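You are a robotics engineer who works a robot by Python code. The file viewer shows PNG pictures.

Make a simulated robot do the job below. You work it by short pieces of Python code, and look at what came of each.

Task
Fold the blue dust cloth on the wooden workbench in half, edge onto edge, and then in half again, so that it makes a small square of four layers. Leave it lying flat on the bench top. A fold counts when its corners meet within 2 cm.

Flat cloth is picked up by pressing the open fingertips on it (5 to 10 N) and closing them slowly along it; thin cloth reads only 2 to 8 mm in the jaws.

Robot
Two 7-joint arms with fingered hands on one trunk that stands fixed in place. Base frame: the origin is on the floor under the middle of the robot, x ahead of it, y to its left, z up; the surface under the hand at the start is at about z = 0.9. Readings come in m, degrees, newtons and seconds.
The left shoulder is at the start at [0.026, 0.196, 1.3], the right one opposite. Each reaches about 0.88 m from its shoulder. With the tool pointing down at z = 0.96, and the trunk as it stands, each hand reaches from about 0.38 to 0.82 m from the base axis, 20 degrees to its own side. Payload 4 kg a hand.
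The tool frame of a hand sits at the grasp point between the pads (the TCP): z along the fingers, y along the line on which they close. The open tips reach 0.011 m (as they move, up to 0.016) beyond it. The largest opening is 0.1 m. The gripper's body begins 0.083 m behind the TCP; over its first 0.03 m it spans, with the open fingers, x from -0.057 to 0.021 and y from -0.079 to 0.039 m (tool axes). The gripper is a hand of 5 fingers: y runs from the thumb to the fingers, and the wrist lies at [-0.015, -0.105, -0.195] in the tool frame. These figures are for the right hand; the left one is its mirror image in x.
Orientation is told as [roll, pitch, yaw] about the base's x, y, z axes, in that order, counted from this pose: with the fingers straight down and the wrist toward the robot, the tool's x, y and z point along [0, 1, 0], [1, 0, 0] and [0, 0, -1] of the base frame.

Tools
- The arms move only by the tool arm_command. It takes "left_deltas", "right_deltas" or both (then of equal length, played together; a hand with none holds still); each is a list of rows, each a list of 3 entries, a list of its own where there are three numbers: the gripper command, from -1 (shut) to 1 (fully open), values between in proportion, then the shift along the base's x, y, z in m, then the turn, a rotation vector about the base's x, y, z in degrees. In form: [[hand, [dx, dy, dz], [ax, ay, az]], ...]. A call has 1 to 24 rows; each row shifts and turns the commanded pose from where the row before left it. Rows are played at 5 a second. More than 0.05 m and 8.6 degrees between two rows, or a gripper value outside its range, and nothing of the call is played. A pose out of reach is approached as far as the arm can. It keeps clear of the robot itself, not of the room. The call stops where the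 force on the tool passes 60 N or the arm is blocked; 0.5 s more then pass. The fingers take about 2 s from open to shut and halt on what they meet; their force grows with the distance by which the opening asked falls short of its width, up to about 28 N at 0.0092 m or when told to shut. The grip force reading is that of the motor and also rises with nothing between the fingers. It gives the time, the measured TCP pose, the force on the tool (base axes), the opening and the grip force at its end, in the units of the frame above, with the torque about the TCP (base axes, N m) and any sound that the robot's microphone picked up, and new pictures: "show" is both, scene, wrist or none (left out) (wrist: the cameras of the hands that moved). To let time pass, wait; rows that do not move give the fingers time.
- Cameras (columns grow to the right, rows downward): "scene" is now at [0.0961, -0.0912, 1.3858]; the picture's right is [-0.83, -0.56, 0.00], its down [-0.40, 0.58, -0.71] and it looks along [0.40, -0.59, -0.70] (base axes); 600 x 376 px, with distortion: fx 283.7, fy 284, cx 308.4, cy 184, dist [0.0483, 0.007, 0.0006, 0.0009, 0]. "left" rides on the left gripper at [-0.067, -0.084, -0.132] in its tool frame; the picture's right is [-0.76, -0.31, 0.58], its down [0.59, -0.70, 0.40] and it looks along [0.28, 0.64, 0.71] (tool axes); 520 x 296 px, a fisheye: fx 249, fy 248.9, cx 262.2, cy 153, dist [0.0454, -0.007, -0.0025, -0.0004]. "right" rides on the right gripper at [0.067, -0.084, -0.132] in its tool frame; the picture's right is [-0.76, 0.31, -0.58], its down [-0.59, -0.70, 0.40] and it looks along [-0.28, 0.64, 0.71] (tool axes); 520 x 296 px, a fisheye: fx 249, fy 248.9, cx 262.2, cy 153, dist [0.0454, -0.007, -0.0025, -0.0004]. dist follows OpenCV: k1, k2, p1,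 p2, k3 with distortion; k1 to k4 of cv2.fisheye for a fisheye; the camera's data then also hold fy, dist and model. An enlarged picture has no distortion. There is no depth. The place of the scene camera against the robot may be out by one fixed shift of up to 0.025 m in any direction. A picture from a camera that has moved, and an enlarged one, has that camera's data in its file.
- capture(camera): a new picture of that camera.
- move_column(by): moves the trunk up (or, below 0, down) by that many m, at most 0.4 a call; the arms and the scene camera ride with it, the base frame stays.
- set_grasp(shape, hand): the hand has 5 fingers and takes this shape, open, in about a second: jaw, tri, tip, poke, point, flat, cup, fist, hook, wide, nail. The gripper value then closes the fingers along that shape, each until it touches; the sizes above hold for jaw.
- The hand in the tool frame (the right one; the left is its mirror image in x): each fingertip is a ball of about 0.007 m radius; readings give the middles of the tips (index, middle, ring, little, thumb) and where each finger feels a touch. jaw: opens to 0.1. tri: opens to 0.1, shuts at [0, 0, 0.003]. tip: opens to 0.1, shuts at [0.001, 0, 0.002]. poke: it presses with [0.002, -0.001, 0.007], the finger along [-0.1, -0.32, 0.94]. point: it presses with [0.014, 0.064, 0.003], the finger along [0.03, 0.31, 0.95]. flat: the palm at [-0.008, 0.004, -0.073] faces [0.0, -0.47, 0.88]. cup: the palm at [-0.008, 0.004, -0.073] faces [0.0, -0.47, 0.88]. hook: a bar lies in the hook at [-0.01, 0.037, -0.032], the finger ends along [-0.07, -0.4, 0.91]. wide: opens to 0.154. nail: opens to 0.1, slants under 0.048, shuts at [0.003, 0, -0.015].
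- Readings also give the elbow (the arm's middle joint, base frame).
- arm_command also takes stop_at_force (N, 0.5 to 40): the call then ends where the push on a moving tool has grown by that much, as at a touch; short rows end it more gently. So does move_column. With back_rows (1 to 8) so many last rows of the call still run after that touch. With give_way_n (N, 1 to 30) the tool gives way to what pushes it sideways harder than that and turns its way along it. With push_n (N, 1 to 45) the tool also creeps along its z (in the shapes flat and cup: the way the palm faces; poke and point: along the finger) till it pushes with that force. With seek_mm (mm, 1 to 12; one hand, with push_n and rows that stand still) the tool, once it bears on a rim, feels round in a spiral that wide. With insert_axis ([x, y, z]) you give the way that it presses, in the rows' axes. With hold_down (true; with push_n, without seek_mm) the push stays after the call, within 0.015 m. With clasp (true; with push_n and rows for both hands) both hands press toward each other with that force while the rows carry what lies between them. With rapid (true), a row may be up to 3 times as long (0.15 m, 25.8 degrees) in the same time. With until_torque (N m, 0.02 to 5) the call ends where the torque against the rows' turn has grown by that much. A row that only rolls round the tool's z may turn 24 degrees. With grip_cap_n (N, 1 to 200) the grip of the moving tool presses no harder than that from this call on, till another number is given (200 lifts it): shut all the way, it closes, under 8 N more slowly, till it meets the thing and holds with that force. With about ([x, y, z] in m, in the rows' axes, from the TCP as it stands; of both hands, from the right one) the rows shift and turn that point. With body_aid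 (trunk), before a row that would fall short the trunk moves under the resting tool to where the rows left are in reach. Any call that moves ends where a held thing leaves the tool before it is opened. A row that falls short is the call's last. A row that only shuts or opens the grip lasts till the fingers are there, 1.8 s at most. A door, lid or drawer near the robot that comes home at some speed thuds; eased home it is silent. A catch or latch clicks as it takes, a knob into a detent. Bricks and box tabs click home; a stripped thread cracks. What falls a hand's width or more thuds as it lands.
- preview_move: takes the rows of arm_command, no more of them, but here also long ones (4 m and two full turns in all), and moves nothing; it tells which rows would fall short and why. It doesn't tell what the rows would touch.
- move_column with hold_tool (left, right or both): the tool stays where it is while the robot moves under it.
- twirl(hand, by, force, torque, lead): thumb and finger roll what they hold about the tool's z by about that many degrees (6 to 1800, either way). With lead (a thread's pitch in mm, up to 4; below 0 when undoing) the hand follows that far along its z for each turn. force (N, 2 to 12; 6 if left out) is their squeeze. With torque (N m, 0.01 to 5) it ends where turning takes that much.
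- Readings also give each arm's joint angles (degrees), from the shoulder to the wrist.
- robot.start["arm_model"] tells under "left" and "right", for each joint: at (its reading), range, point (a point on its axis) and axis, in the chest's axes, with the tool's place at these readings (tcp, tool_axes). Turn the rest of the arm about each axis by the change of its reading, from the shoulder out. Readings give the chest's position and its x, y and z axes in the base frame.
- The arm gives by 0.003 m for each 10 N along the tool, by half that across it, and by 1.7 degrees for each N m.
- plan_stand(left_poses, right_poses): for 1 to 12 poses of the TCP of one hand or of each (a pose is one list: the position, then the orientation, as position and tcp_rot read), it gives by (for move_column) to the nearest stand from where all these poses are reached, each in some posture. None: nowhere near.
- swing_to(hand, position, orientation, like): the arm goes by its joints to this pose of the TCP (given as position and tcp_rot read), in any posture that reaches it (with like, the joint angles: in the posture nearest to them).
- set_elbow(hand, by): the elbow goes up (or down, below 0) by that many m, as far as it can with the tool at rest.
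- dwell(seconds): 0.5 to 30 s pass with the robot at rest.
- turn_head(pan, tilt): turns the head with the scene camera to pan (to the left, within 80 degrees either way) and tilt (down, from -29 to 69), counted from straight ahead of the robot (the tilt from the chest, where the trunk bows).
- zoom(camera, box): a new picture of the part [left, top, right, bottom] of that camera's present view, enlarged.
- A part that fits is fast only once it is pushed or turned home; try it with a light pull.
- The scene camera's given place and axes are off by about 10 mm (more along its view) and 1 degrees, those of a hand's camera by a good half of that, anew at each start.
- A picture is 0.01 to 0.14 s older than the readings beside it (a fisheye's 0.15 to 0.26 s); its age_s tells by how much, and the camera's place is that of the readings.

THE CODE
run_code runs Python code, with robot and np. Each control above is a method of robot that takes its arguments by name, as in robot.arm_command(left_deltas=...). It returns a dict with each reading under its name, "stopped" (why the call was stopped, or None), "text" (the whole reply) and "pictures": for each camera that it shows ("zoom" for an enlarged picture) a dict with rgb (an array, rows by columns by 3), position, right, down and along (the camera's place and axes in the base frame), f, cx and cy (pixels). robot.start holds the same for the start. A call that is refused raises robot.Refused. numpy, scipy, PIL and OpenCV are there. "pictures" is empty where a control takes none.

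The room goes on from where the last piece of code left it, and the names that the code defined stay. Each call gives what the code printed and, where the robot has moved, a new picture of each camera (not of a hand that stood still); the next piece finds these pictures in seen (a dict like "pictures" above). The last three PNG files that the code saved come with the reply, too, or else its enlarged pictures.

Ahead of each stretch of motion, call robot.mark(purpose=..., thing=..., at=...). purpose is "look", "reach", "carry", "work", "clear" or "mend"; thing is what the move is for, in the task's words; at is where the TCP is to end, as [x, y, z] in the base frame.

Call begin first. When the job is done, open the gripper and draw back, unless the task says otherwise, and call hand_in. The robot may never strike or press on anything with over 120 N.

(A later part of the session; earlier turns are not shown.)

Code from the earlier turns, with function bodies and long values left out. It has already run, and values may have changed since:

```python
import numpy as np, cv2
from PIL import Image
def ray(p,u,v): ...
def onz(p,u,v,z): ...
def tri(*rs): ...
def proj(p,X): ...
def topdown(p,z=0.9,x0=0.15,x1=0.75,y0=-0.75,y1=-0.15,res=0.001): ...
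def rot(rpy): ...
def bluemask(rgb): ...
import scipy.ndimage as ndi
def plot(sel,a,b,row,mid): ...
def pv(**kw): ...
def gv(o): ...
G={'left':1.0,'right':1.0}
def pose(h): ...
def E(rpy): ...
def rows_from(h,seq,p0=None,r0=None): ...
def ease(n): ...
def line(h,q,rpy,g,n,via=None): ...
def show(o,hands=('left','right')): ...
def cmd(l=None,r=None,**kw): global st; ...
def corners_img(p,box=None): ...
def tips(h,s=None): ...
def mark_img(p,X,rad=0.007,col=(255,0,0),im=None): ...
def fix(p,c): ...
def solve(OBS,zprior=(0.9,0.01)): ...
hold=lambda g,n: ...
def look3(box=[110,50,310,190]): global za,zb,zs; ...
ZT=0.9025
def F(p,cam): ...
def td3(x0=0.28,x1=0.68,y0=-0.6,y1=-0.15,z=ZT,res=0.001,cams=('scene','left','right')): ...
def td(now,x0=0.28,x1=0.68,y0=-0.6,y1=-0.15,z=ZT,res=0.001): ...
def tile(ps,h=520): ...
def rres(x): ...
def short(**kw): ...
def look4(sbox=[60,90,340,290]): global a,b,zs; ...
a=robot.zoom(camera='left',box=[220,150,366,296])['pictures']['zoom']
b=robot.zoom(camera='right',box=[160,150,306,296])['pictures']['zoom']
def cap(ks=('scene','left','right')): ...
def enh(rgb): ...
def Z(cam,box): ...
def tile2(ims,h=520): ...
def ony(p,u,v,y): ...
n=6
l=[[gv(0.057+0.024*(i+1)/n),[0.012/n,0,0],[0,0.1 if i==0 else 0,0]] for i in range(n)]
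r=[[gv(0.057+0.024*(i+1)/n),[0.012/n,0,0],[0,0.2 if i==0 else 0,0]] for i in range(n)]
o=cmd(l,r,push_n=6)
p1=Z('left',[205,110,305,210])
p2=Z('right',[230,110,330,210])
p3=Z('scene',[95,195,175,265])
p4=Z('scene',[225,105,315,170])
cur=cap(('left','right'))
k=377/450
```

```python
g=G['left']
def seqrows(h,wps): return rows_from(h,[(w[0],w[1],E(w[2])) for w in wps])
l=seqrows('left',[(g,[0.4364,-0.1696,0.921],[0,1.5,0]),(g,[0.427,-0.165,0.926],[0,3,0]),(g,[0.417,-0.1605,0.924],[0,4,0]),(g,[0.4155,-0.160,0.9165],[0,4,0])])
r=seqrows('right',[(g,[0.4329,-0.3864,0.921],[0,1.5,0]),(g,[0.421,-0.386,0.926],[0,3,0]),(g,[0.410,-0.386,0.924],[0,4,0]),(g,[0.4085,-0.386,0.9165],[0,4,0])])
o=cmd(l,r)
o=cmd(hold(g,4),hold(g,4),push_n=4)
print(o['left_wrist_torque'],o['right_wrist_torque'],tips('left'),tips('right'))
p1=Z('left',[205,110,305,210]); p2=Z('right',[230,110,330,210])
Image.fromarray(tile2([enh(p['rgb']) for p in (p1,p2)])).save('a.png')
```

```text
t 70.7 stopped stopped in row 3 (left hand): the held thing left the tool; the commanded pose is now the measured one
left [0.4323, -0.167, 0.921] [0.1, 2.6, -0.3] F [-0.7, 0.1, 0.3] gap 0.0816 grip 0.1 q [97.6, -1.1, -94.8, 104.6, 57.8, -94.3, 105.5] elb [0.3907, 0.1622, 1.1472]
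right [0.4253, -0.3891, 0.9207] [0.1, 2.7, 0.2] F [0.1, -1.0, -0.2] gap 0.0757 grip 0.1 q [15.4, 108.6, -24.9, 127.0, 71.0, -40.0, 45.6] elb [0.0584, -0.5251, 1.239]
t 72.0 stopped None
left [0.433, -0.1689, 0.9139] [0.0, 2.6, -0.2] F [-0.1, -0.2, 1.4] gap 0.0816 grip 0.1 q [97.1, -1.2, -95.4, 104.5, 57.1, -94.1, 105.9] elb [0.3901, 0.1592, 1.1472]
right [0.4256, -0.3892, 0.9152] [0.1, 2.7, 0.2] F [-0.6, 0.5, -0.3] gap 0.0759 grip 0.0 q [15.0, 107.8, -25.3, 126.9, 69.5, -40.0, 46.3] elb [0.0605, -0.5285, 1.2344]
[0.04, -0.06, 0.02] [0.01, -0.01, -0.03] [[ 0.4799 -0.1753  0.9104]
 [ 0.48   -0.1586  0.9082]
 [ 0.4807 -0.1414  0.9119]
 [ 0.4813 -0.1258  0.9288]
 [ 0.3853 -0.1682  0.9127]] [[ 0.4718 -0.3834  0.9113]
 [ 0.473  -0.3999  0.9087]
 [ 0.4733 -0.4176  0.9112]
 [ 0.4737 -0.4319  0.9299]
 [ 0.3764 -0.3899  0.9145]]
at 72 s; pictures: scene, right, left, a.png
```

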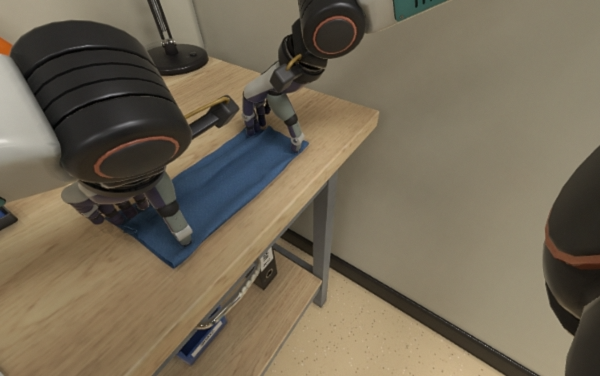

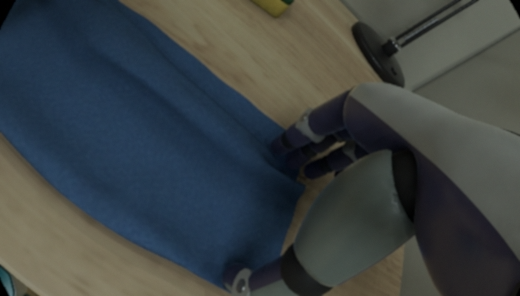

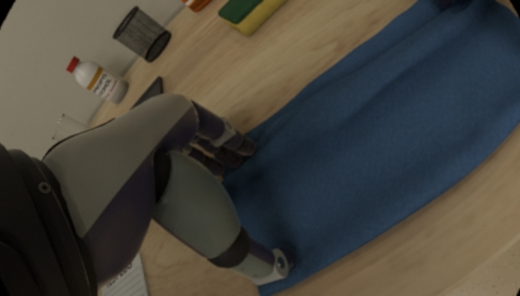

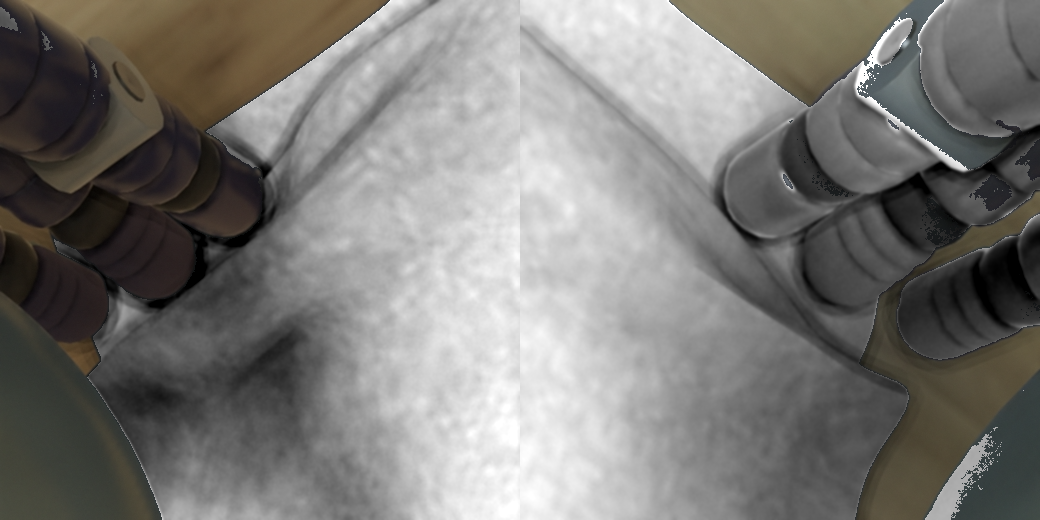

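```python
print('right edge',[onz(p2,u-520,v,0.904) for u,v in [(522,28),(620,120),(720,215),(800,305),(860,360)]])
print('left edge',[onz(p1,*q,0.904) for q in [(100,360),(280,160),(330,80),(430,5)]])
g=gv(0.081); G['left']=G['right']=g
l=seqrows('left',[(g,[0.432,-0.168,0.922],[0,3.2,0]),(g,[0.423,-0.163,0.927],[0,4,0]),(g,[0.4175,-0.1605,0.923],[0,4,0]),(g,[0.417,-0.160,0.916],[0,4,0])])
r=seqrows('right',[(g,[0.424,-0.3885,0.923],[0,3.2,0]),(g,[0.415,-0.387,0.929],[0,4,0]),(g,[0.4095,-0.386,0.924],[0,4,0]),(g,[0.4085,-0.386,0.916],[0,4,0])])
o=cmd(l,r)
if not o['stopped']:
    o=cmd(hold(g,4),hold(g,4),push_n=4)
print(o['left_wrist_torque'],o['right_wrist_torque'],tips('left'),tips('right'))
p1=Z('left',[205,110,305,210]); p2=Z('right',[230,110,330,210])
Image.fromarray(tile2([enh(p['rgb']) for p in (p1,p2)])).save('a.png')
def tdE(cur,**kw):
    kw={**dict(x0=0.33,x1=0.55,y0=-0.45,y1=-0.10,res=0.0005),**kw}
    out=[]
    for k,p in cur.items():
        q=dict(p); q['rgb']=enh0(p['rgb']); out.append(topdown(F(q,k),z=kw.pop('z',ZT) if False else ZT,**kw))
    return np.hstack(out)
def enh0(rgb):
    g=rgb.astype(float).sum(2); m=bluemask(rgb)>0.1
    lo,hi=np.percentile(g[m],[1,99.7])
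    o=np.clip((g-lo)/(hi-lo),0,1)*220
    out=np.repeat(o[...,None],3,2).astype(np.uint8); out[~m]=rgb[~m]; return out
before=cap(('left','right'))
Image.fromarray(tdE(before)).save('td.png')
```

```text
right edge [array([ 0.4738, -0.3402,  0.904 ]), array([ 0.4717, -0.3593,  0.904 ]), array([ 0.4692, -0.3798,  0.904 ]), array([ 0.465 , -0.3977,  0.904 ]), array([ 0.4637, -0.4109,  0.904 ])]
left edge [array([ 0.4738, -0.1363,  0.904 ]), array([ 0.4839, -0.1822,  0.904 ]), array([ 0.491 , -0.1965,  0.904 ]), array([ 0.4899, -0.2173,  0.904 ])]
t 73.2 stopped None
left [0.4163, -0.1594, 0.9162] [0.3, 3.8, -0.1] F [-0.6, 0.7, 0.2] gap 0.0817 grip 0.1 q [96.9, -0.2, -94.3, 107.8, 58.5, -95.9, 107.2] elb [0.3912, 0.1669, 1.1473]
right [0.4092, -0.3861, 0.9168] [0.0, 3.8, 0.2] F [0.2, -0.9, -0.2] gap 0.0759 grip 0.1 q [17.4, 110.9, -28.8, 129.4, 70.3, -38.6, 47.2] elb [0.0529, -0.5225, 1.2516]
t 74.1 stopped None
left [0.416, -0.1589, 0.9157] [0.2, 3.5, -0.2] F [-0.3, -0.3, 4.1] gap 0.0817 grip 0.0 q [96.7, -0.1, -94.6, 107.9, 58.0, -95.9, 107.4] elb [0.392, 0.1682, 1.1426]
right [0.4079, -0.3861, 0.915] [-0.2, 3.5, 0.2] F [0.2, 0.0, 4.0] gap 0.0758 grip 0.1 q [17.5, 110.7, -29.3, 129.5, 69.2, -38.4, 47.9] elb [0.0521, -0.5233, 1.2496]
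[0.0, -0.25, -0.01] [-0.03, -0.17, 0.0] [[ 0.4628 -0.1653  0.9114]
 [ 0.4629 -0.1475  0.9083]
 [ 0.4636 -0.1314  0.9131]
 [ 0.4645 -0.1158  0.93  ]
 [ 0.3683 -0.1582  0.9152]] [[ 0.4541 -0.3803  0.9105]
 [ 0.4554 -0.3965  0.9089]
 [ 0.4555 -0.4145  0.9105]
 [ 0.4562 -0.4287  0.9292]
 [ 0.3587 -0.3868  0.915 ]]
at 74 s; pictures: scene, right, left, a.png, td.png
```

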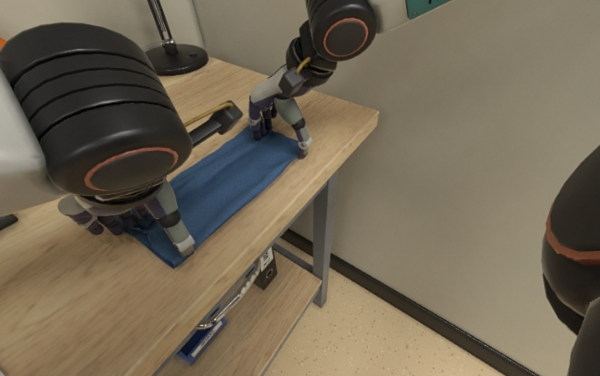

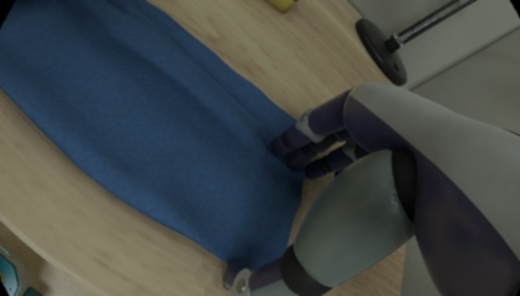

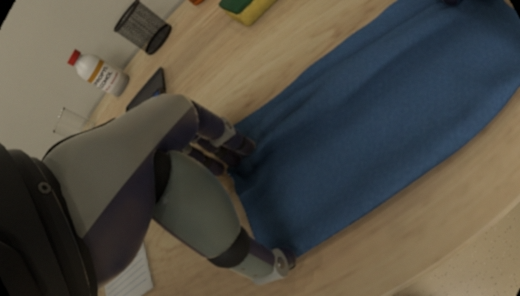

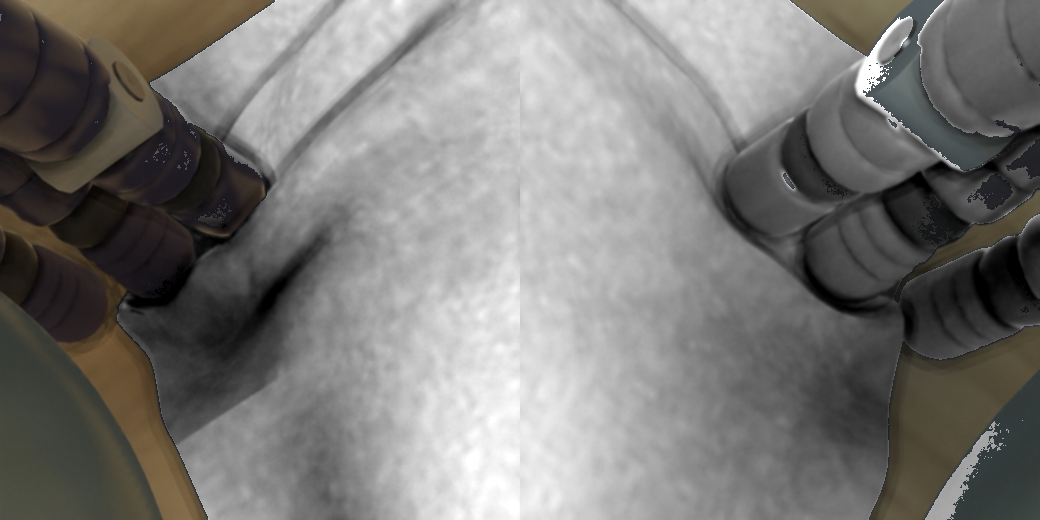

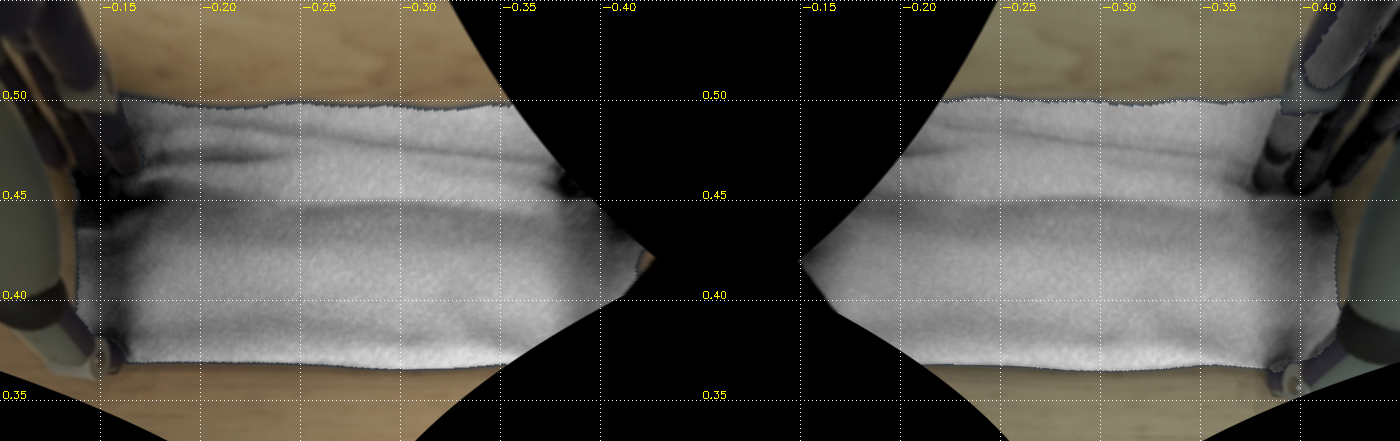

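```python
l=[[g,[0.0036,0,0],[0,0,0]] for i in range(5)]
o=cmd(l,[list(x) for x in l],push_n=4)
print(o['left_wrist_torque'],o['right_wrist_torque'],tips('left'),tips('right'))
p1=Z('left',[205,110,305,210]); p2=Z('right',[230,110,330,210])
Image.fromarray(tile2([enh(p['rgb']) for p in (p1,p2)])).save('a.png')
p3=Z('scene',[80,185,190,280]); p4=Z('scene',[215,100,315,175])
Image.fromarray(tile2([p['rgb'] for p in (p3,p4)],450)).save('b.png')
after=cap(('left','right'))
Image.fromarray(np.vstack([tdE(before),tdE(after)])).save('td.png')
```

```text
t 75.6 stopped None
left [0.4328, -0.1583, 0.9157] [0.3, 3.4, -0.3] F [-1.5, -0.6, 5.4] gap 0.0824 grip 0.1 q [96.7, 0.4, -94.6, 105.3, 57.5, -94.3, 104.7] elb [0.3914, 0.1679, 1.1428]
right [0.4244, -0.3855, 0.9145] [-0.1, 3.4, 0.3] F [-0.4, 0.7, 3.5] gap 0.0766 grip 0.0 q [14.4, 106.6, -23.6, 126.8, 70.0, -42.2, 45.7] elb [0.0621, -0.53, 1.2295]
[0.08, -0.25, 0.05] [-0.05, -0.2, -0.04] [[ 0.4796 -0.1647  0.9115]
 [ 0.4797 -0.147   0.9084]
 [ 0.4805 -0.1309  0.9132]
 [ 0.4814 -0.1153  0.9302]
 [ 0.3851 -0.1575  0.9151]] [[ 0.4706 -0.3797  0.91  ]
 [ 0.4715 -0.3965  0.9087]
 [ 0.4721 -0.4139  0.91  ]
 [ 0.4728 -0.428   0.9287]
 [ 0.3752 -0.3863  0.9144]]
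at 76 s; pictures: scene, right, left, a.png, b.png, td.png
```

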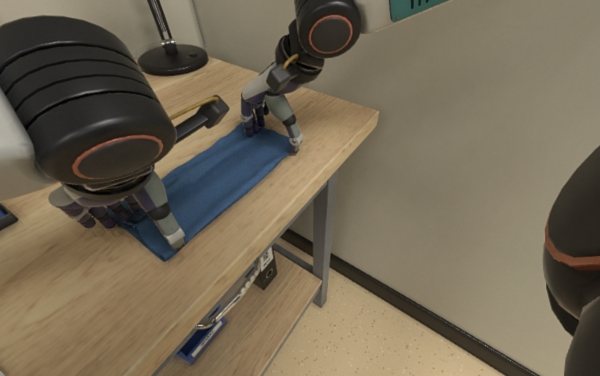

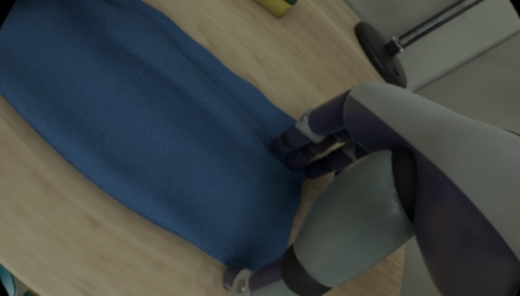

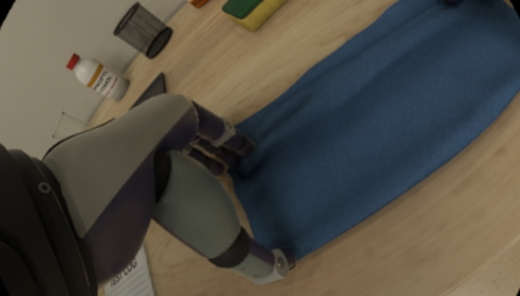

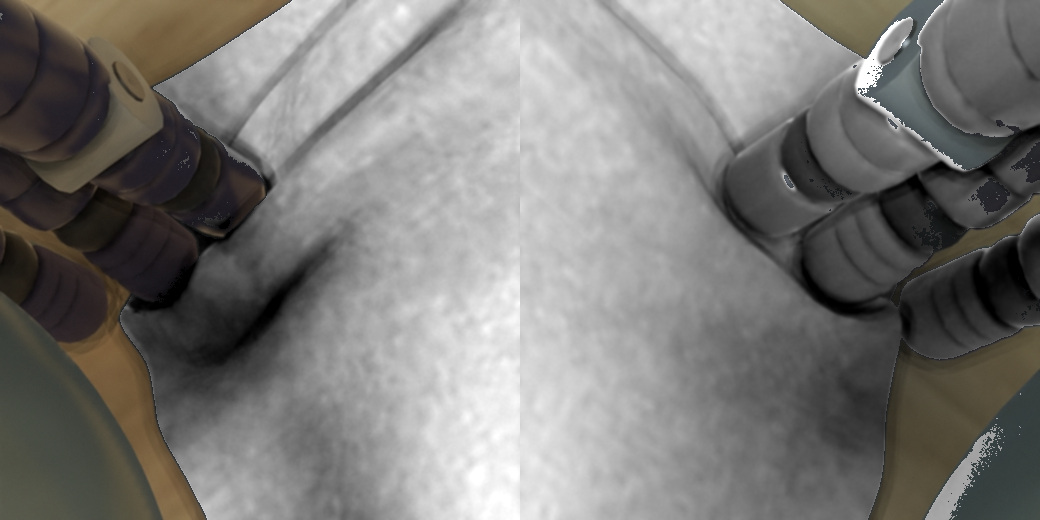

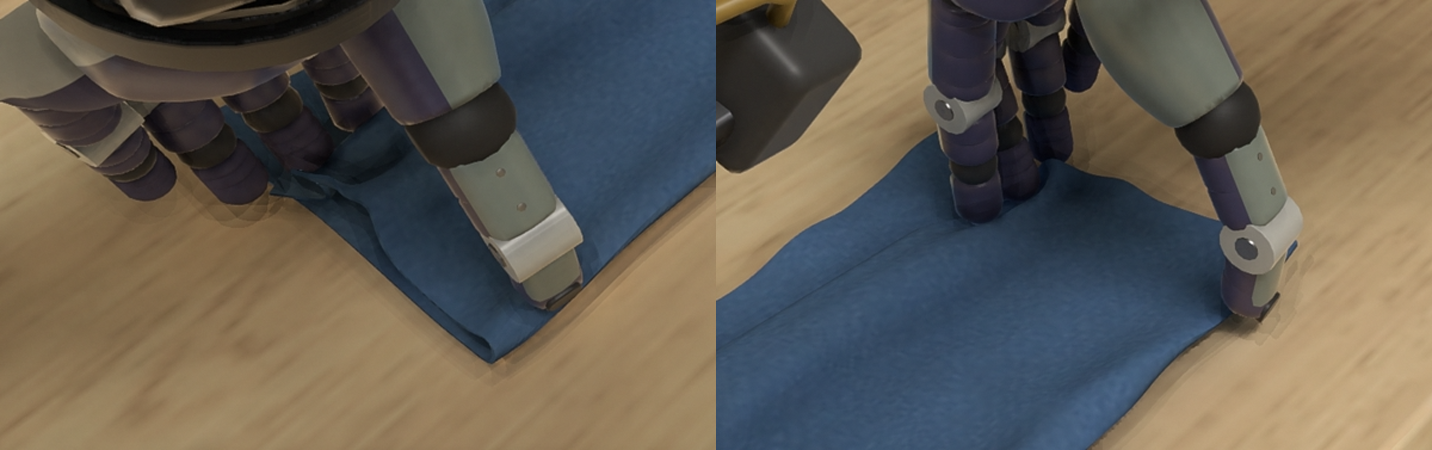

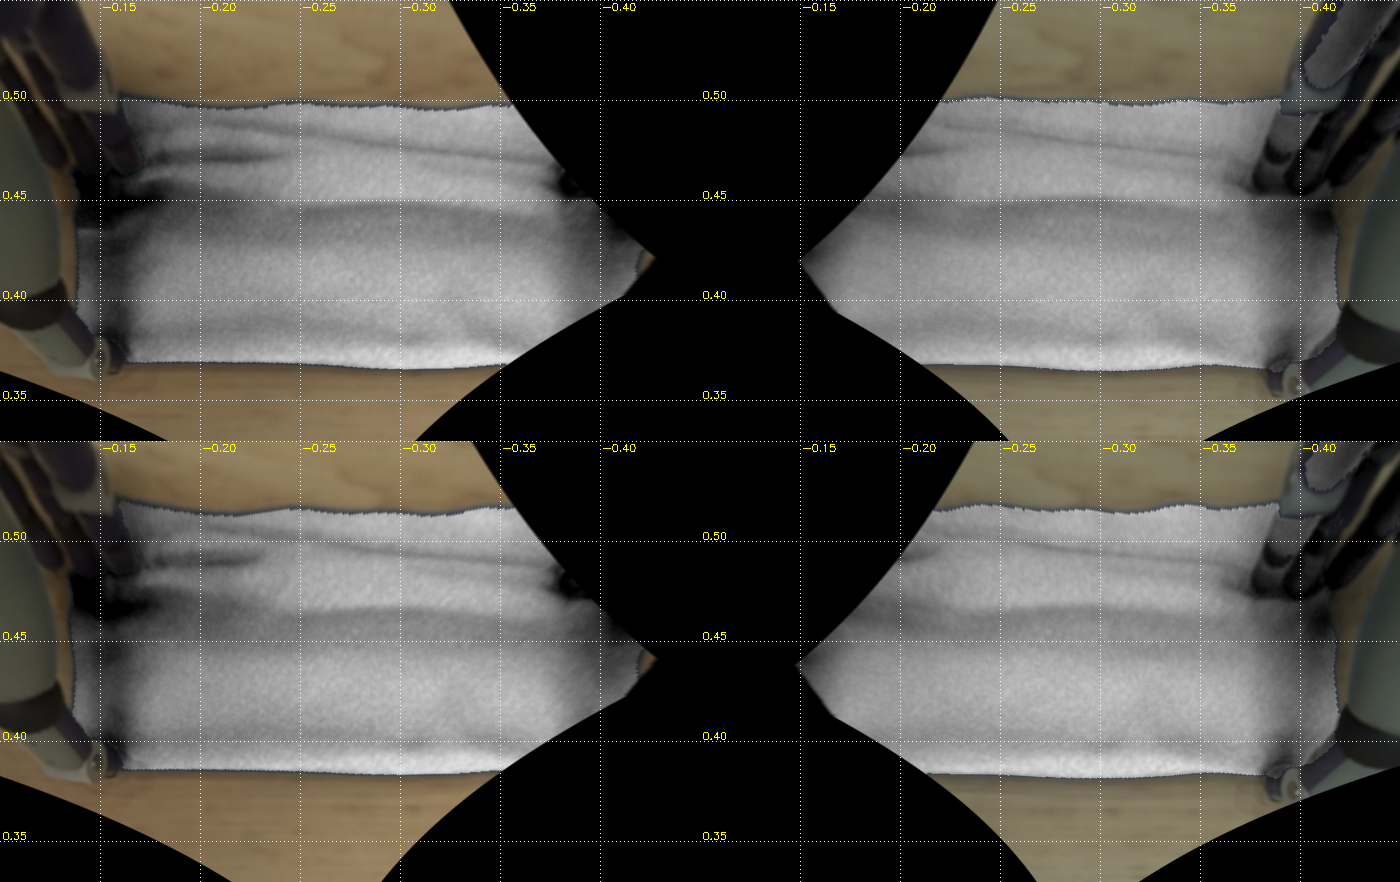

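```python
def zoom_on(cam,X,half):
    p=F(robot.capture(camera=cam)['pictures'][cam],cam); u,v=proj(p,np.array(X))[0]
    H,W=p['rgb'].shape[:2]
    u=float(np.clip(u,half,W-half)); v=float(np.clip(v,half,H-half))
    return Z(cam,[int(u-half),int(v-half),int(u+half),int(v+half)])
def warp(p,xs,ys,z):
    X,Y=np.meshgrid(xs,ys,indexing='ij')
    uv=proj(p,np.stack([X.ravel(),Y.ravel(),np.full(X.size,z)],1)).reshape(X.shape+(2,)).astype(np.float32)
    g=p['rgb'].astype(np.float32).sum(2)
    return cv2.remap(g,uv[...,0],uv[...,1],cv2.INTER_LINEAR,borderValue=np.nan)
def hp(a): 
    m=np.isfinite(a); a=np.where(m,a,np.nanmean(a)); return (ndi.gaussian_filter(a,1)-ndi.gaussian_filter(a,5))*m
res_=0.0003; prof={}
ys=np.arange(-0.255,-0.29,-res_); zz=np.arange(0.895,0.93,0.0004)
for xc in (0.40,0.44,0.48,0.515):
    pl=zoom_on('left',[xc,-0.272,0.905],55); pr=zoom_on('right',[xc,-0.272,0.905],55)
    xs=np.arange(xc-0.028,xc+0.028,res_)
    best=None
    for dx in np.arange(-0.003,0.0031,0.0003):
        sc_=[]
        for z in zz:
            A=hp(warp(pl,xs,ys,z));B=hp(warp(pr,xs+dx,ys,z))
            n_=ndi.uniform_filter1d((A*B).mean(1),12)/np.sqrt(ndi.uniform_filter1d((A*A).mean(1),12)*ndi.uniform_filter1d((B*B).mean(1),12)+1e-9)
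            sc_.append(n_)
        sc_=np.array(sc_)
        s=np.nanmean(sc_.max(0))
        if best is None or s>best[0]: best=(s,dx,sc_)
    prof[xc]=(xs,best[2]); print(xc,round(best[0],2),round(best[1],4))
    print([(round(x,3),round(zz[i],4),round(best[2][i,j],1)) for j,(x,i) in enumerate(zip(xs,best[2].argmax(0))) if j%14==0])
im=np.zeros((len(zz),700),np.float32)
for xc,(xs,s) in prof.items():
    j=np.round((xs-0.365)/res_).astype(int); im[:,j]=np.maximum(im[:,j],np.nan_to_num(s))
Image.fromarray(cv2.resize((np.clip(im[::-1],0,1)*255).astype(np.uint8),(1400,int(len(zz)*2*4/3)))).save('a.png')
```

```text
0.4 0.89 -0.0006
[(np.float64(0.372), np.float64(0.9026), np.float32(0.8)), (np.float64(0.376), np.float64(0.9146), np.float32(1.0)), (np.float64(0.38), np.float64(0.9186), np.float32(1.0)), (np.float64(0.385), np.float64(0.9066), np.float32(0.9)), (np.float64(0.389), np.float64(0.9134), np.float32(0.9)), (np.float64(0.393), np.float64(0.913), np.float32(0.9)), (np.float64(0.397), np.float64(0.9118), np.float32(0.9)), (np.float64(0.401), np.float64(0.9098), np.float32(0.9)), (np.float64(0.406), np.float64(0.9082), np.float32(0.9)), (np.float64(0.41), np.float64(0.9074), np.float32(0.9)), (np.float64(0.414), np.float64(0.9066), np.float32(0.9)), (np.float64(0.418), np.float64(0.9062), np.float32(0.9)), (np.float64(0.422), np.float64(0.9062), np.float32(0.9)), (np.float64(0.427), np.float64(0.9062), np.float32(0.8))]
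0.44 0.85 -0.0
[(np.float64(0.412), np.float64(0.9066), np.float32(0.8)), (np.float64(0.416), np.float64(0.9062), np.float32(0.9)), (np.float64(0.42), np.float64(0.9062), np.float32(0.9)), (np.float64(0.425), np.float64(0.9062), np.float32(0.9)), (np.float64(0.429), np.float64(0.9062), np.float32(0.9)), (np.float64(0.433), np.float64(0.9062), np.float32(0.9)), (np.float64(0.437), np.float64(0.9062), np.float32(1.0)), (np.float64(0.441), np.float64(0.9062), np.float32(0.9)), (np.float64(0.446), np.float64(0.9062), np.float32(0.9)), (np.float64(0.45), np.float64(0.907), np.float32(0.9)), (np.float64(0.454), np.float64(0.9094), np.float32(0.8)), (np.float64(0.458), np.float64(0.9174), np.float32(0.8)), (np.float64(0.462), np.float64(0.9194), np.float32(0.7)), (np.float64(0.467), np.float64(0.9202), np.float32(0.5))]
0.48 0.83 0.0006
[(np.float64(0.452), np.float64(0.9086), np.float32(0.9)), (np.float64(0.456), np.float64(0.9154), np.float32(0.7)), (np.float64(0.46), np.float64(0.919), np.float32(0.9)), (np.float64(0.465), np.float64(0.9198), np.float32(0.9)), (np.float64(0.469), np.float64(0.9198), np.float32(0.7)), (np.float64(0.473), np.float64(0.9262), np.float32(0.8)), (np.float64(0.477), np.float64(0.9226), np.float32(0.8)), (np.float64(0.481), np.float64(0.9178), np.float32(0.9)), (np.float64(0.486), np.float64(0.9138), np.float32(0.8)), (np.float64(0.49), np.float64(0.9294), np.float32(0.8)), (np.float64(0.494), np.float64(0.905), np.float32(0.8)), (np.float64(0.498), np.float64(0.9158), np.float32(0.9)), (np.float64(0.502), np.float64(0.9122), np.float32(0.9)), (np.float64(0.507), np.float64(0.9098), np.float32(0.9))]
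0.515 0.88 0.0012
[(np.float64(0.487), np.float64(0.9142), np.float32(0.8)), (np.float64(0.491), np.float64(0.9278), np.float32(0.7)), (np.float64(0.495), np.float64(0.9178), np.float32(0.7)), (np.float64(0.5), np.float64(0.9142), np.float32(0.8)), (np.float64(0.504), np.float64(0.9106), np.float32(0.9)), (np.float64(0.508), np.float64(0.9066), np.float32(1.0)), (np.float64(0.512), np.float64(0.9054), np.float32(1.0)), (np.float64(0.516), np.float64(0.9046), np.float32(1.0)), (np.float64(0.521), np.float64(0.9034), np.float32(1.0)), (np.float64(0.525), np.float64(0.9038), np.float32(1.0)), (np.float64(0.529), np.float64(0.9042), np.float32(0.9)), (np.float64(0.533), np.float64(0.903), np.float32(0.9)), (np.float64(0.537), np.float64(0.903), np.float32(0.8)), (np.float64(0.542), np.float64(0.9042), np.float32(0.8))]
at 76 s; pictures: a.png
```

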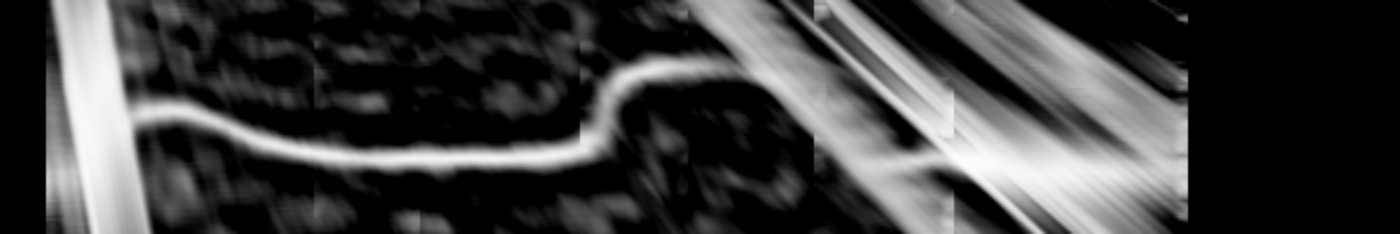

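```python
k=377/450
print('crease L',onz(p3,492*k,362*k,0.903),onz(p3,492*k,362*k,0.906),'crease R',onz(p4,(1297-716)*k,250*k,0.906),onz(p4,(1297-716)*k,250*k,0.91))
pl=Z('left',[235,196,335,296]); pr=Z('right',[185,196,285,296])
Image.fromarray(tile2([p['rgb'] for p in (pl,pr)])).save('a.png')
def outline(p,z,step=25,th=0.06):
    m=ndi.gaussian_filter(bluemask(p['rgb']),1.0)>th
    cs,_=cv2.findContours(m.astype(np.uint8),cv2.RETR_EXTERNAL,cv2.CHAIN_APPROX_NONE)
    c=max(cs,key=len)[:,0,:];H,W=m.shape
    c=c[(c[:,0]>2)&(c[:,1]>2)&(c[:,0]<W-3)&(c[:,1]<H-3)][::step]
    return np.array([onz(p,u,v,z) for u,v in c])
print(outline(pl,0.907,40,0.12)[:,:2].round(3).tolist());print(outline(pr,0.907,40,0.12)[:,:2].round(3).tolist())
```

```text
crease L [ 0.3856 -0.137   0.903 ] [ 0.3832 -0.1365  0.906 ] crease R [ 0.3831 -0.4187  0.906 ] [ 0.3799 -0.4143  0.91  ]
[[0.452, -0.137], [0.442, -0.139], [0.434, -0.14], [0.426, -0.139], [0.419, -0.139], [0.412, -0.139], [0.405, -0.144], [0.399, -0.149], [0.398, -0.156], [0.393, -0.161], [0.387, -0.162], [0.384, -0.165], [0.384, -0.172], [0.384, -0.179], [0.384, -0.185], [0.384, -0.192]]
[[0.383, -0.347], [0.383, -0.352], [0.383, -0.358], [0.383, -0.363], [0.382, -0.37], [0.382, -0.376], [0.381, -0.381], [0.38, -0.385], [0.378, -0.388], [0.384, -0.39], [0.386, -0.396], [0.383, -0.398], [0.384, -0.402], [0.378, -0.399], [0.374, -0.401], [0.378, -0.406], [0.382, -0.411], [0.387, -0.416], [0.392, -0.418], [0.396, -0.416], [0.401, -0.415], [0.408, -0.416], [0.414, -0.416]]
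at 76 s; pictures: a.png
```

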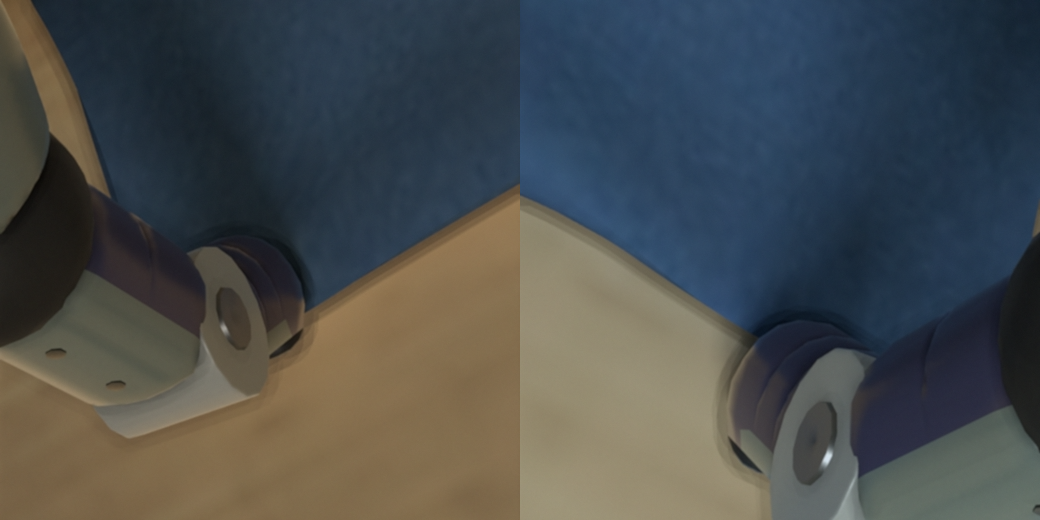

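```python
robot.mark(purpose='mend',thing='pinch the crease of the blue dust cloth at both ends',at=[0.414,-0.391,0.912])
g0=G['left']; g=gv(0.039)
l=seqrows('left',[(g0,[0.4328,-0.1585,0.925],[0,3,0]),(g0,[0.432,-0.159,0.936],[0,2.2,0]),(gv(0.067),[0.428,-0.160,0.938],[0,1.4,0]),(gv(0.053),[0.422,-0.161,0.937],[0,0.8,0]),(g,[0.418,-0.161,0.933],[0,0.4,0]),(g,[0.4175,-0.161,0.924],[0,0.4,0]),(g,[0.4175,-0.161,0.915],[0,0.4,0])])
r=seqrows('right',[(g0,[0.4244,-0.386,0.925],[0,3,0]),(g0,[0.424,-0.387,0.936],[0,2.2,0]),(gv(0.067),[0.421,-0.389,0.938],[0,1.4,0]),(gv(0.053),[0.417,-0.390,0.937],[0,0.8,0]),(g,[0.4145,-0.391,0.933],[0,0.4,0]),(g,[0.414,-0.391,0.924],[0,0.4,0]),(g,[0.414,-0.391,0.915],[0,0.4,0])])
o=cmd(l,r)
if not o['stopped']:
    o=cmd(hold(g,4),hold(g,4),push_n=7)
print(o['left_wrist_torque'],o['right_wrist_torque'],tips('left'),tips('right'))
look4()
```

```text
t 78.2 stopped stopped in row 7 (left hand): the held thing left the tool; the commanded pose is now the measured one
left [0.4184, -0.1629, 0.9145] [-0.3, 1.1, 0.3] F [-1.4, 0.1, 1.5] gap 0.0375 grip 0.1 q [96.1, -0.8, -95.1, 108.4, 55.0, -96.9, 109.1] elb [0.3881, 0.1605, 1.1382]
right [0.4149, -0.392, 0.9134] [0.0, 0.7, -0.3] F [0.0, -0.1, 0.6] gap 0.0269 grip 10.6 q [20.1, 110.0, -32.6, 129.4, 64.9, -36.5, 50.4] elb [0.0466, -0.526, 1.243]
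[0.01, -0.07, -0.02] [0.01, -0.01, 0.0] [[ 0.4444 -0.1684  0.9099]
 [ 0.444  -0.1517  0.9108]
 [ 0.4455 -0.1347  0.9135]
 [ 0.4475 -0.1194  0.9267]
 [ 0.3914 -0.1632  0.9123]] [[ 0.4264 -0.3866  0.9114]
 [ 0.4318 -0.4033  0.9114]
 [ 0.4308 -0.421   0.9118]
 [ 0.4335 -0.4337  0.9249]
 [ 0.4033 -0.3909  0.9143]]
at 78 s; pictures: scene, right, left, 247_zoom.png, 248_zoom.png, 249_zoom.png
```

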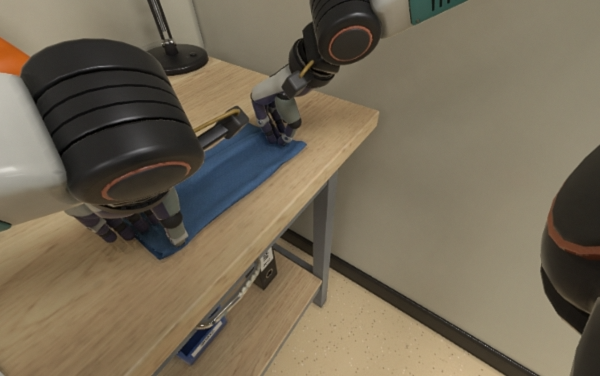

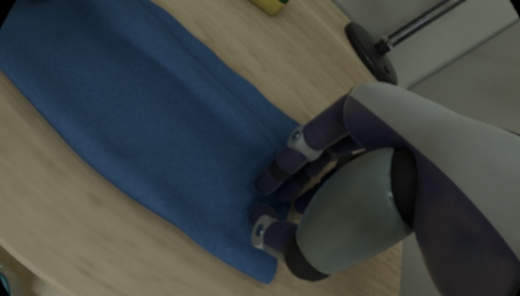

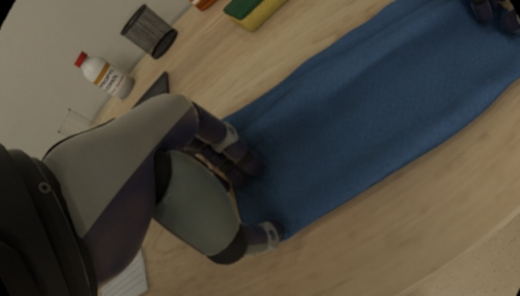

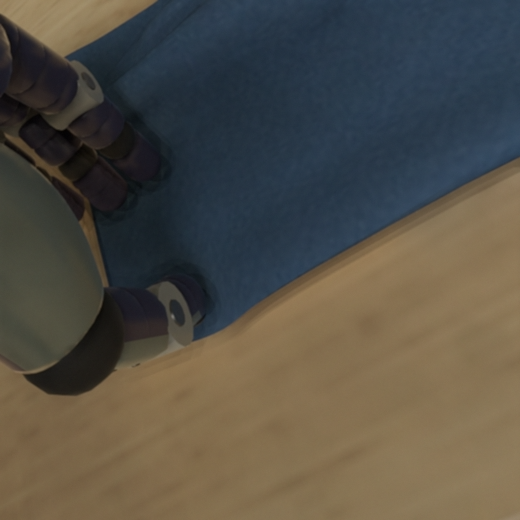

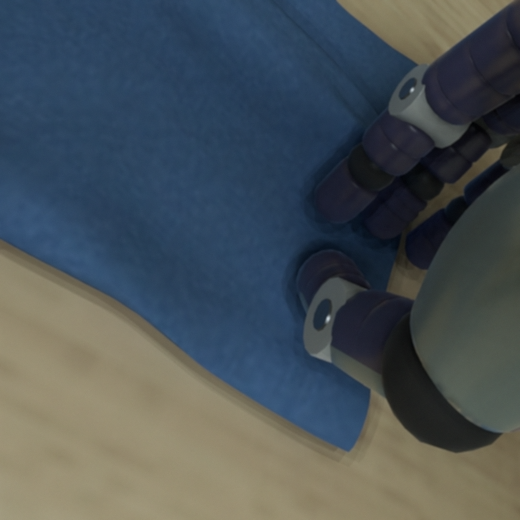

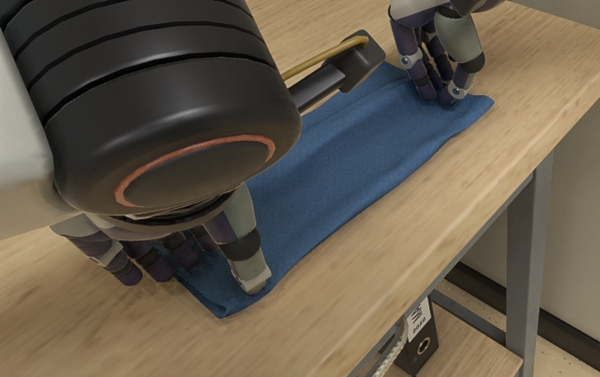

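```python
print(o['text'])
cur=cap()
Image.fromarray(td(cur,x0=0.33,x1=0.56,y0=-0.46,y1=-0.10,res=0.0007,z=0.905)).save('td.png')
p3=Z('scene',[110,195,210,275]); p4=Z('scene',[225,100,320,170])
Image.fromarray(tile2([p['rgb'] for p in (p3,p4)],450)).save('b.png')
bF=F(b,'right');aF=F(a,'left')
print([onz(bF,*q,0.907) for q in [(349,452),(240,395),(120,302),(0,242)]],[onz(aF,*q,0.907) for q in [(225,329),(300,278),(400,220),(519,158)]])
```

```text
time_s: 78.2
left_position: [0.4184, -0.1629, 0.9145]
left_tcp_rot: [-0.3, 1.1, 0.3]
left_contact_force: [-1.4, 0.1, 1.5]
left_wrist_torque: [0.01, -0.07, -0.02]
left_finger_gap: 0.0375
left_grip_force: 0.1
left_shape: jaw
left_fingertips: [[-0.0056, 0.0261, 0.0041], [0.0111, 0.0257, 0.0031], [0.0281, 0.0273, 0.0003], [0.0433, 0.0291, -0.013], [-0.0001, -0.027, 0.0027]]
left_joint angles: [96.1, -0.8, -95.1, 108.4, 55.0, -96.9, 109.1]
left_elbow: [0.3881, 0.1605, 1.1382]
right_position: [0.4149, -0.392, 0.9134]
right_tcp_rot: [0.0, 0.7, -0.3]
right_contact_force: [0.0, -0.1, 0.6]
right_wrist_torque: [0.01, -0.01, 0.0]
right_finger_gap: 0.0269
right_grip_force: 10.6
right_shape: jaw
right_fingertips: [[0.0055, 0.0115, 0.0019], [-0.0112, 0.017, 0.0018], [-0.0289, 0.0161, 0.0014], [-0.0416, 0.0187, -0.0117], [0.001, -0.0116, -0.0008]]
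right_joint angles: [20.1, 110.0, -32.6, 129.4, 64.9, -36.5, 50.4]
right_elbow: [0.0466, -0.526, 1.243]
left joints allow a turn about the tool's z of: [250.0, -80.0]
right joints allow a turn about the tool's z of: [60.0, -10.0]
trunk travel left (down, up): [-0.336, 0.41]
chest position: [0.0295, -0.0002, 1.1395]
chest axes: [[0.9954, 0.0, -0.0954], [0.0, 1.0, 0.0002], [0.0954, -0.0002, 0.9954]]
head pan, tilt: [-55.8, 44.7]
stopped in row 7 (left hand): the held thing left the tool; the commanded pose is now the measured one
[array([ 0.3706, -0.4159,  0.907 ]), array([ 0.3701, -0.3823,  0.907 ]), array([ 0.375 , -0.3473,  0.907 ]), array([ 0.3737, -0.32  ,  0.907 ])] [array([ 0.3809, -0.1705,  0.907 ]), array([ 0.3822, -0.1968,  0.907 ]), array([ 0.3816, -0.2271,  0.907 ]), array([ 0.3796, -0.2579,  0.907 ])]
at 79 s; pictures: td.png, b.png
```

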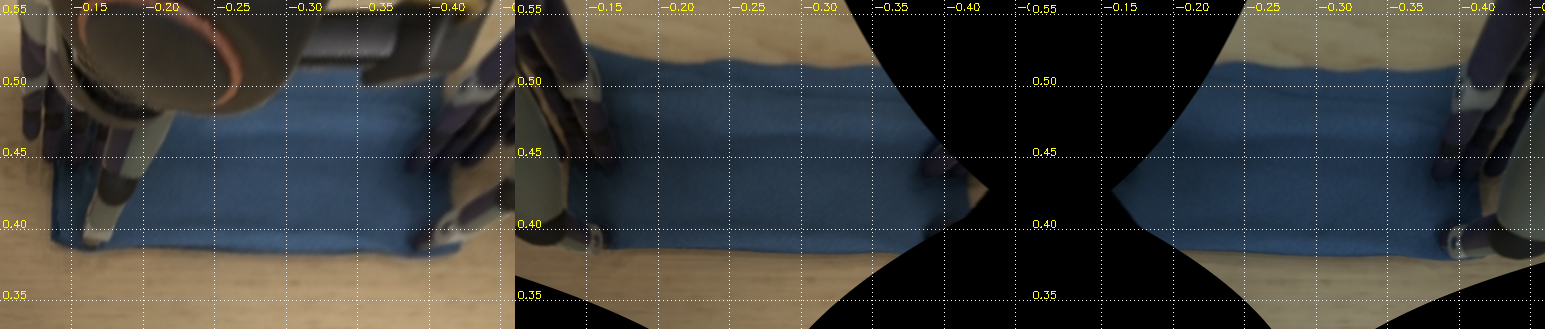

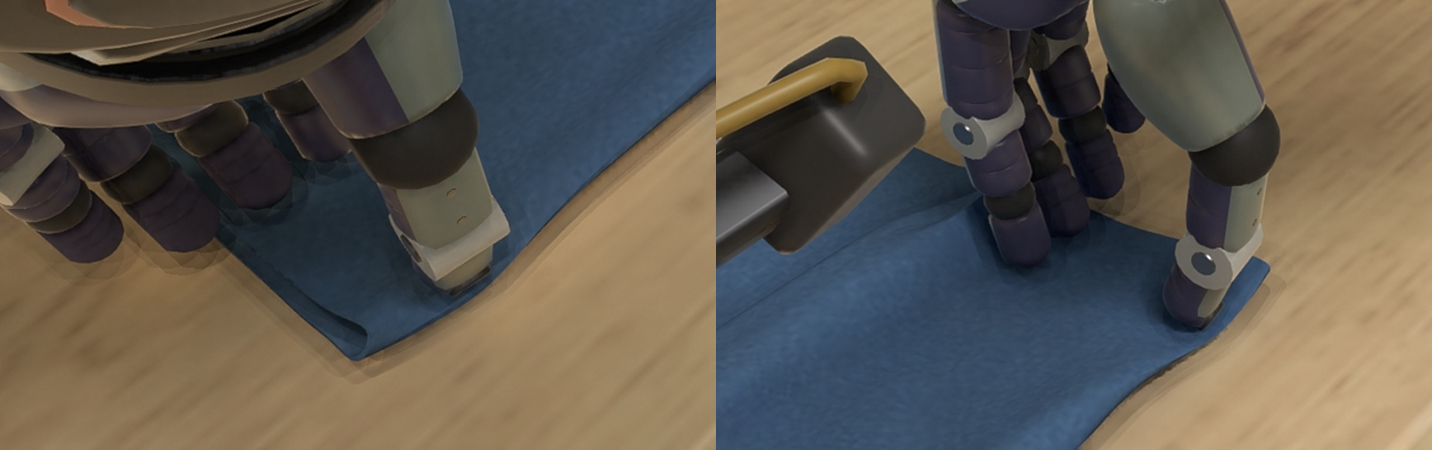

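```python
g=gv(0.039)
o=cmd([[g,[0,0,0],[0,-0.5,0]]]+hold(g,3),[[g,[0,0,0],[0,-0.2,0]]]+hold(g,3),push_n=7,grip_cap_n=14)
print(o['left_wrist_torque'],o['right_wrist_torque'],tips('left'),tips('right'))
```

```text
t 79.5 stopped stopped in row 1 (left hand): the held thing left the tool; the commanded pose is now the measured one
left [0.4186, -0.1633, 0.9149] [-0.3, 0.8, 0.3] F [-0.7, 0.5, 1.9] gap 0.0393 grip 0.1 q [96.2, -0.9, -95.1, 108.4, 54.8, -97.0, 109.1] elb [0.3881, 0.1605, 1.1382]
right [0.4151, -0.3923, 0.9136] [0.1, 0.7, -0.3] F [0.7, 0.3, 0.6] gap 0.0387 grip 0.0 q [20.1, 110.0, -32.6, 129.3, 64.9, -36.4, 50.3] elb [0.0462, -0.5262, 1.2409]
[-0.01, -0.07, 0.03] [0.0, 0.03, -0.02] [[ 0.4447 -0.1688  0.9105]
 [ 0.4465 -0.1523  0.9102]
 [ 0.4457 -0.1351  0.9141]
 [ 0.4476 -0.1198  0.9273]
 [ 0.3909 -0.1635  0.9121]] [[ 0.4412 -0.3868  0.909 ]
 [ 0.4408 -0.4035  0.9105]
 [ 0.4418 -0.4203  0.9119]
 [ 0.4436 -0.4355  0.9249]
 [ 0.3873 -0.3922  0.9099]]
at 80 s; pictures: scene, right
```

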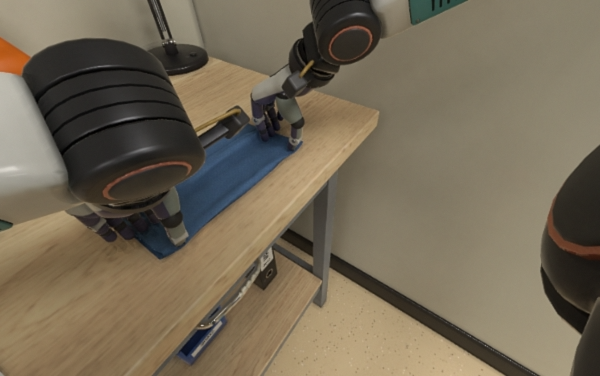

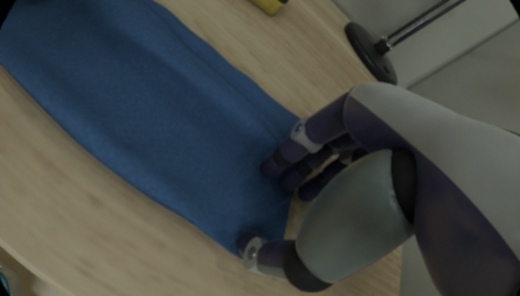

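```python
o=cmd([[g,[0,0,0],[0,-0.3,0]]]+hold(g,3),[[g,[0,0,0],[0,-0.2,0]]]+hold(g,3),push_n=7)
print(o['left_wrist_torque'],o['right_wrist_torque'],tips('left'),tips('right'))
```

```text
t 80.8 stopped None
left [0.4189, -0.163, 0.9134] [-0.3, 0.2, 0.4] F [1.7, 0.9, 6.8] gap 0.039 grip 0.2 q [96.1, -1.0, -95.4, 108.4, 54.2, -97.2, 109.4] elb [0.3908, 0.1612, 1.1394]
right [0.4143, -0.3922, 0.9126] [-0.1, 0.3, -0.4] F [0.2, 0.0, 6.9] gap 0.0392 grip 0.0 q [20.3, 109.7, -33.1, 129.5, 63.6, -36.3, 51.2] elb [0.0455, -0.5265, 1.2401]
[0.09, -0.2, 0.01] [-0.04, -0.2, 0.0] [[ 0.445  -0.1684  0.9092]
 [ 0.4445 -0.1518  0.9096]
 [ 0.446  -0.1347  0.9129]
 [ 0.4477 -0.1194  0.9261]
 [ 0.3912 -0.1632  0.9103]] [[ 0.4404 -0.3868  0.9082]
 [ 0.4396 -0.4033  0.9082]
 [ 0.441  -0.4203  0.9112]
 [ 0.4427 -0.4354  0.9242]
 [ 0.3865 -0.3921  0.9087]]
at 81 s; pictures: scene
```

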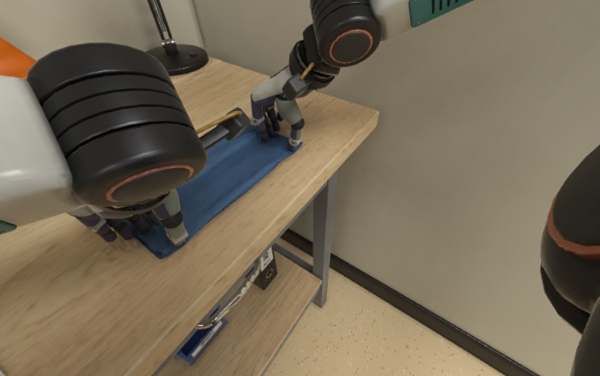

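```python
o=cmd([[g,[0,0,0],[0,-0.6,0]]]+hold(g,2),[[g,[0,0,0],[0,-0.5,0]]]+hold(g,2),push_n=8)
print(o['left_wrist_torque'],o['right_wrist_torque'],tips('left'),tips('right'))
```

```text
t 82.0 stopped None
left [0.4181, -0.1633, 0.9127] [-0.4, -0.2, 0.3] F [1.0, -0.8, 7.8] gap 0.0398 grip 0.0 q [96.1, -1.1, -95.6, 108.7, 53.8, -97.2, 109.7] elb [0.3896, 0.1609, 1.1372]
right [0.4144, -0.3921, 0.9124] [0.1, -0.3, -0.3] F [-0.3, 0.7, 6.4] gap 0.0393 grip 0.0 q [20.8, 109.9, -34.1, 129.7, 62.6, -35.4, 51.9] elb [0.0479, -0.526, 1.2427]
[0.07, -0.08, -0.03] [-0.06, -0.17, 0.0] [[ 0.4442 -0.1688  0.9087]
 [ 0.4457 -0.1526  0.909 ]
 [ 0.4453 -0.1351  0.9123]
 [ 0.4469 -0.1198  0.9255]
 [ 0.3914 -0.1638  0.9096]] [[ 0.4411 -0.3855  0.9094]
 [ 0.4398 -0.4031  0.9082]
 [ 0.4412 -0.4201  0.9112]
 [ 0.4427 -0.4353  0.9242]
 [ 0.3864 -0.3912  0.91  ]]
at 82 s; pictures: scene
```

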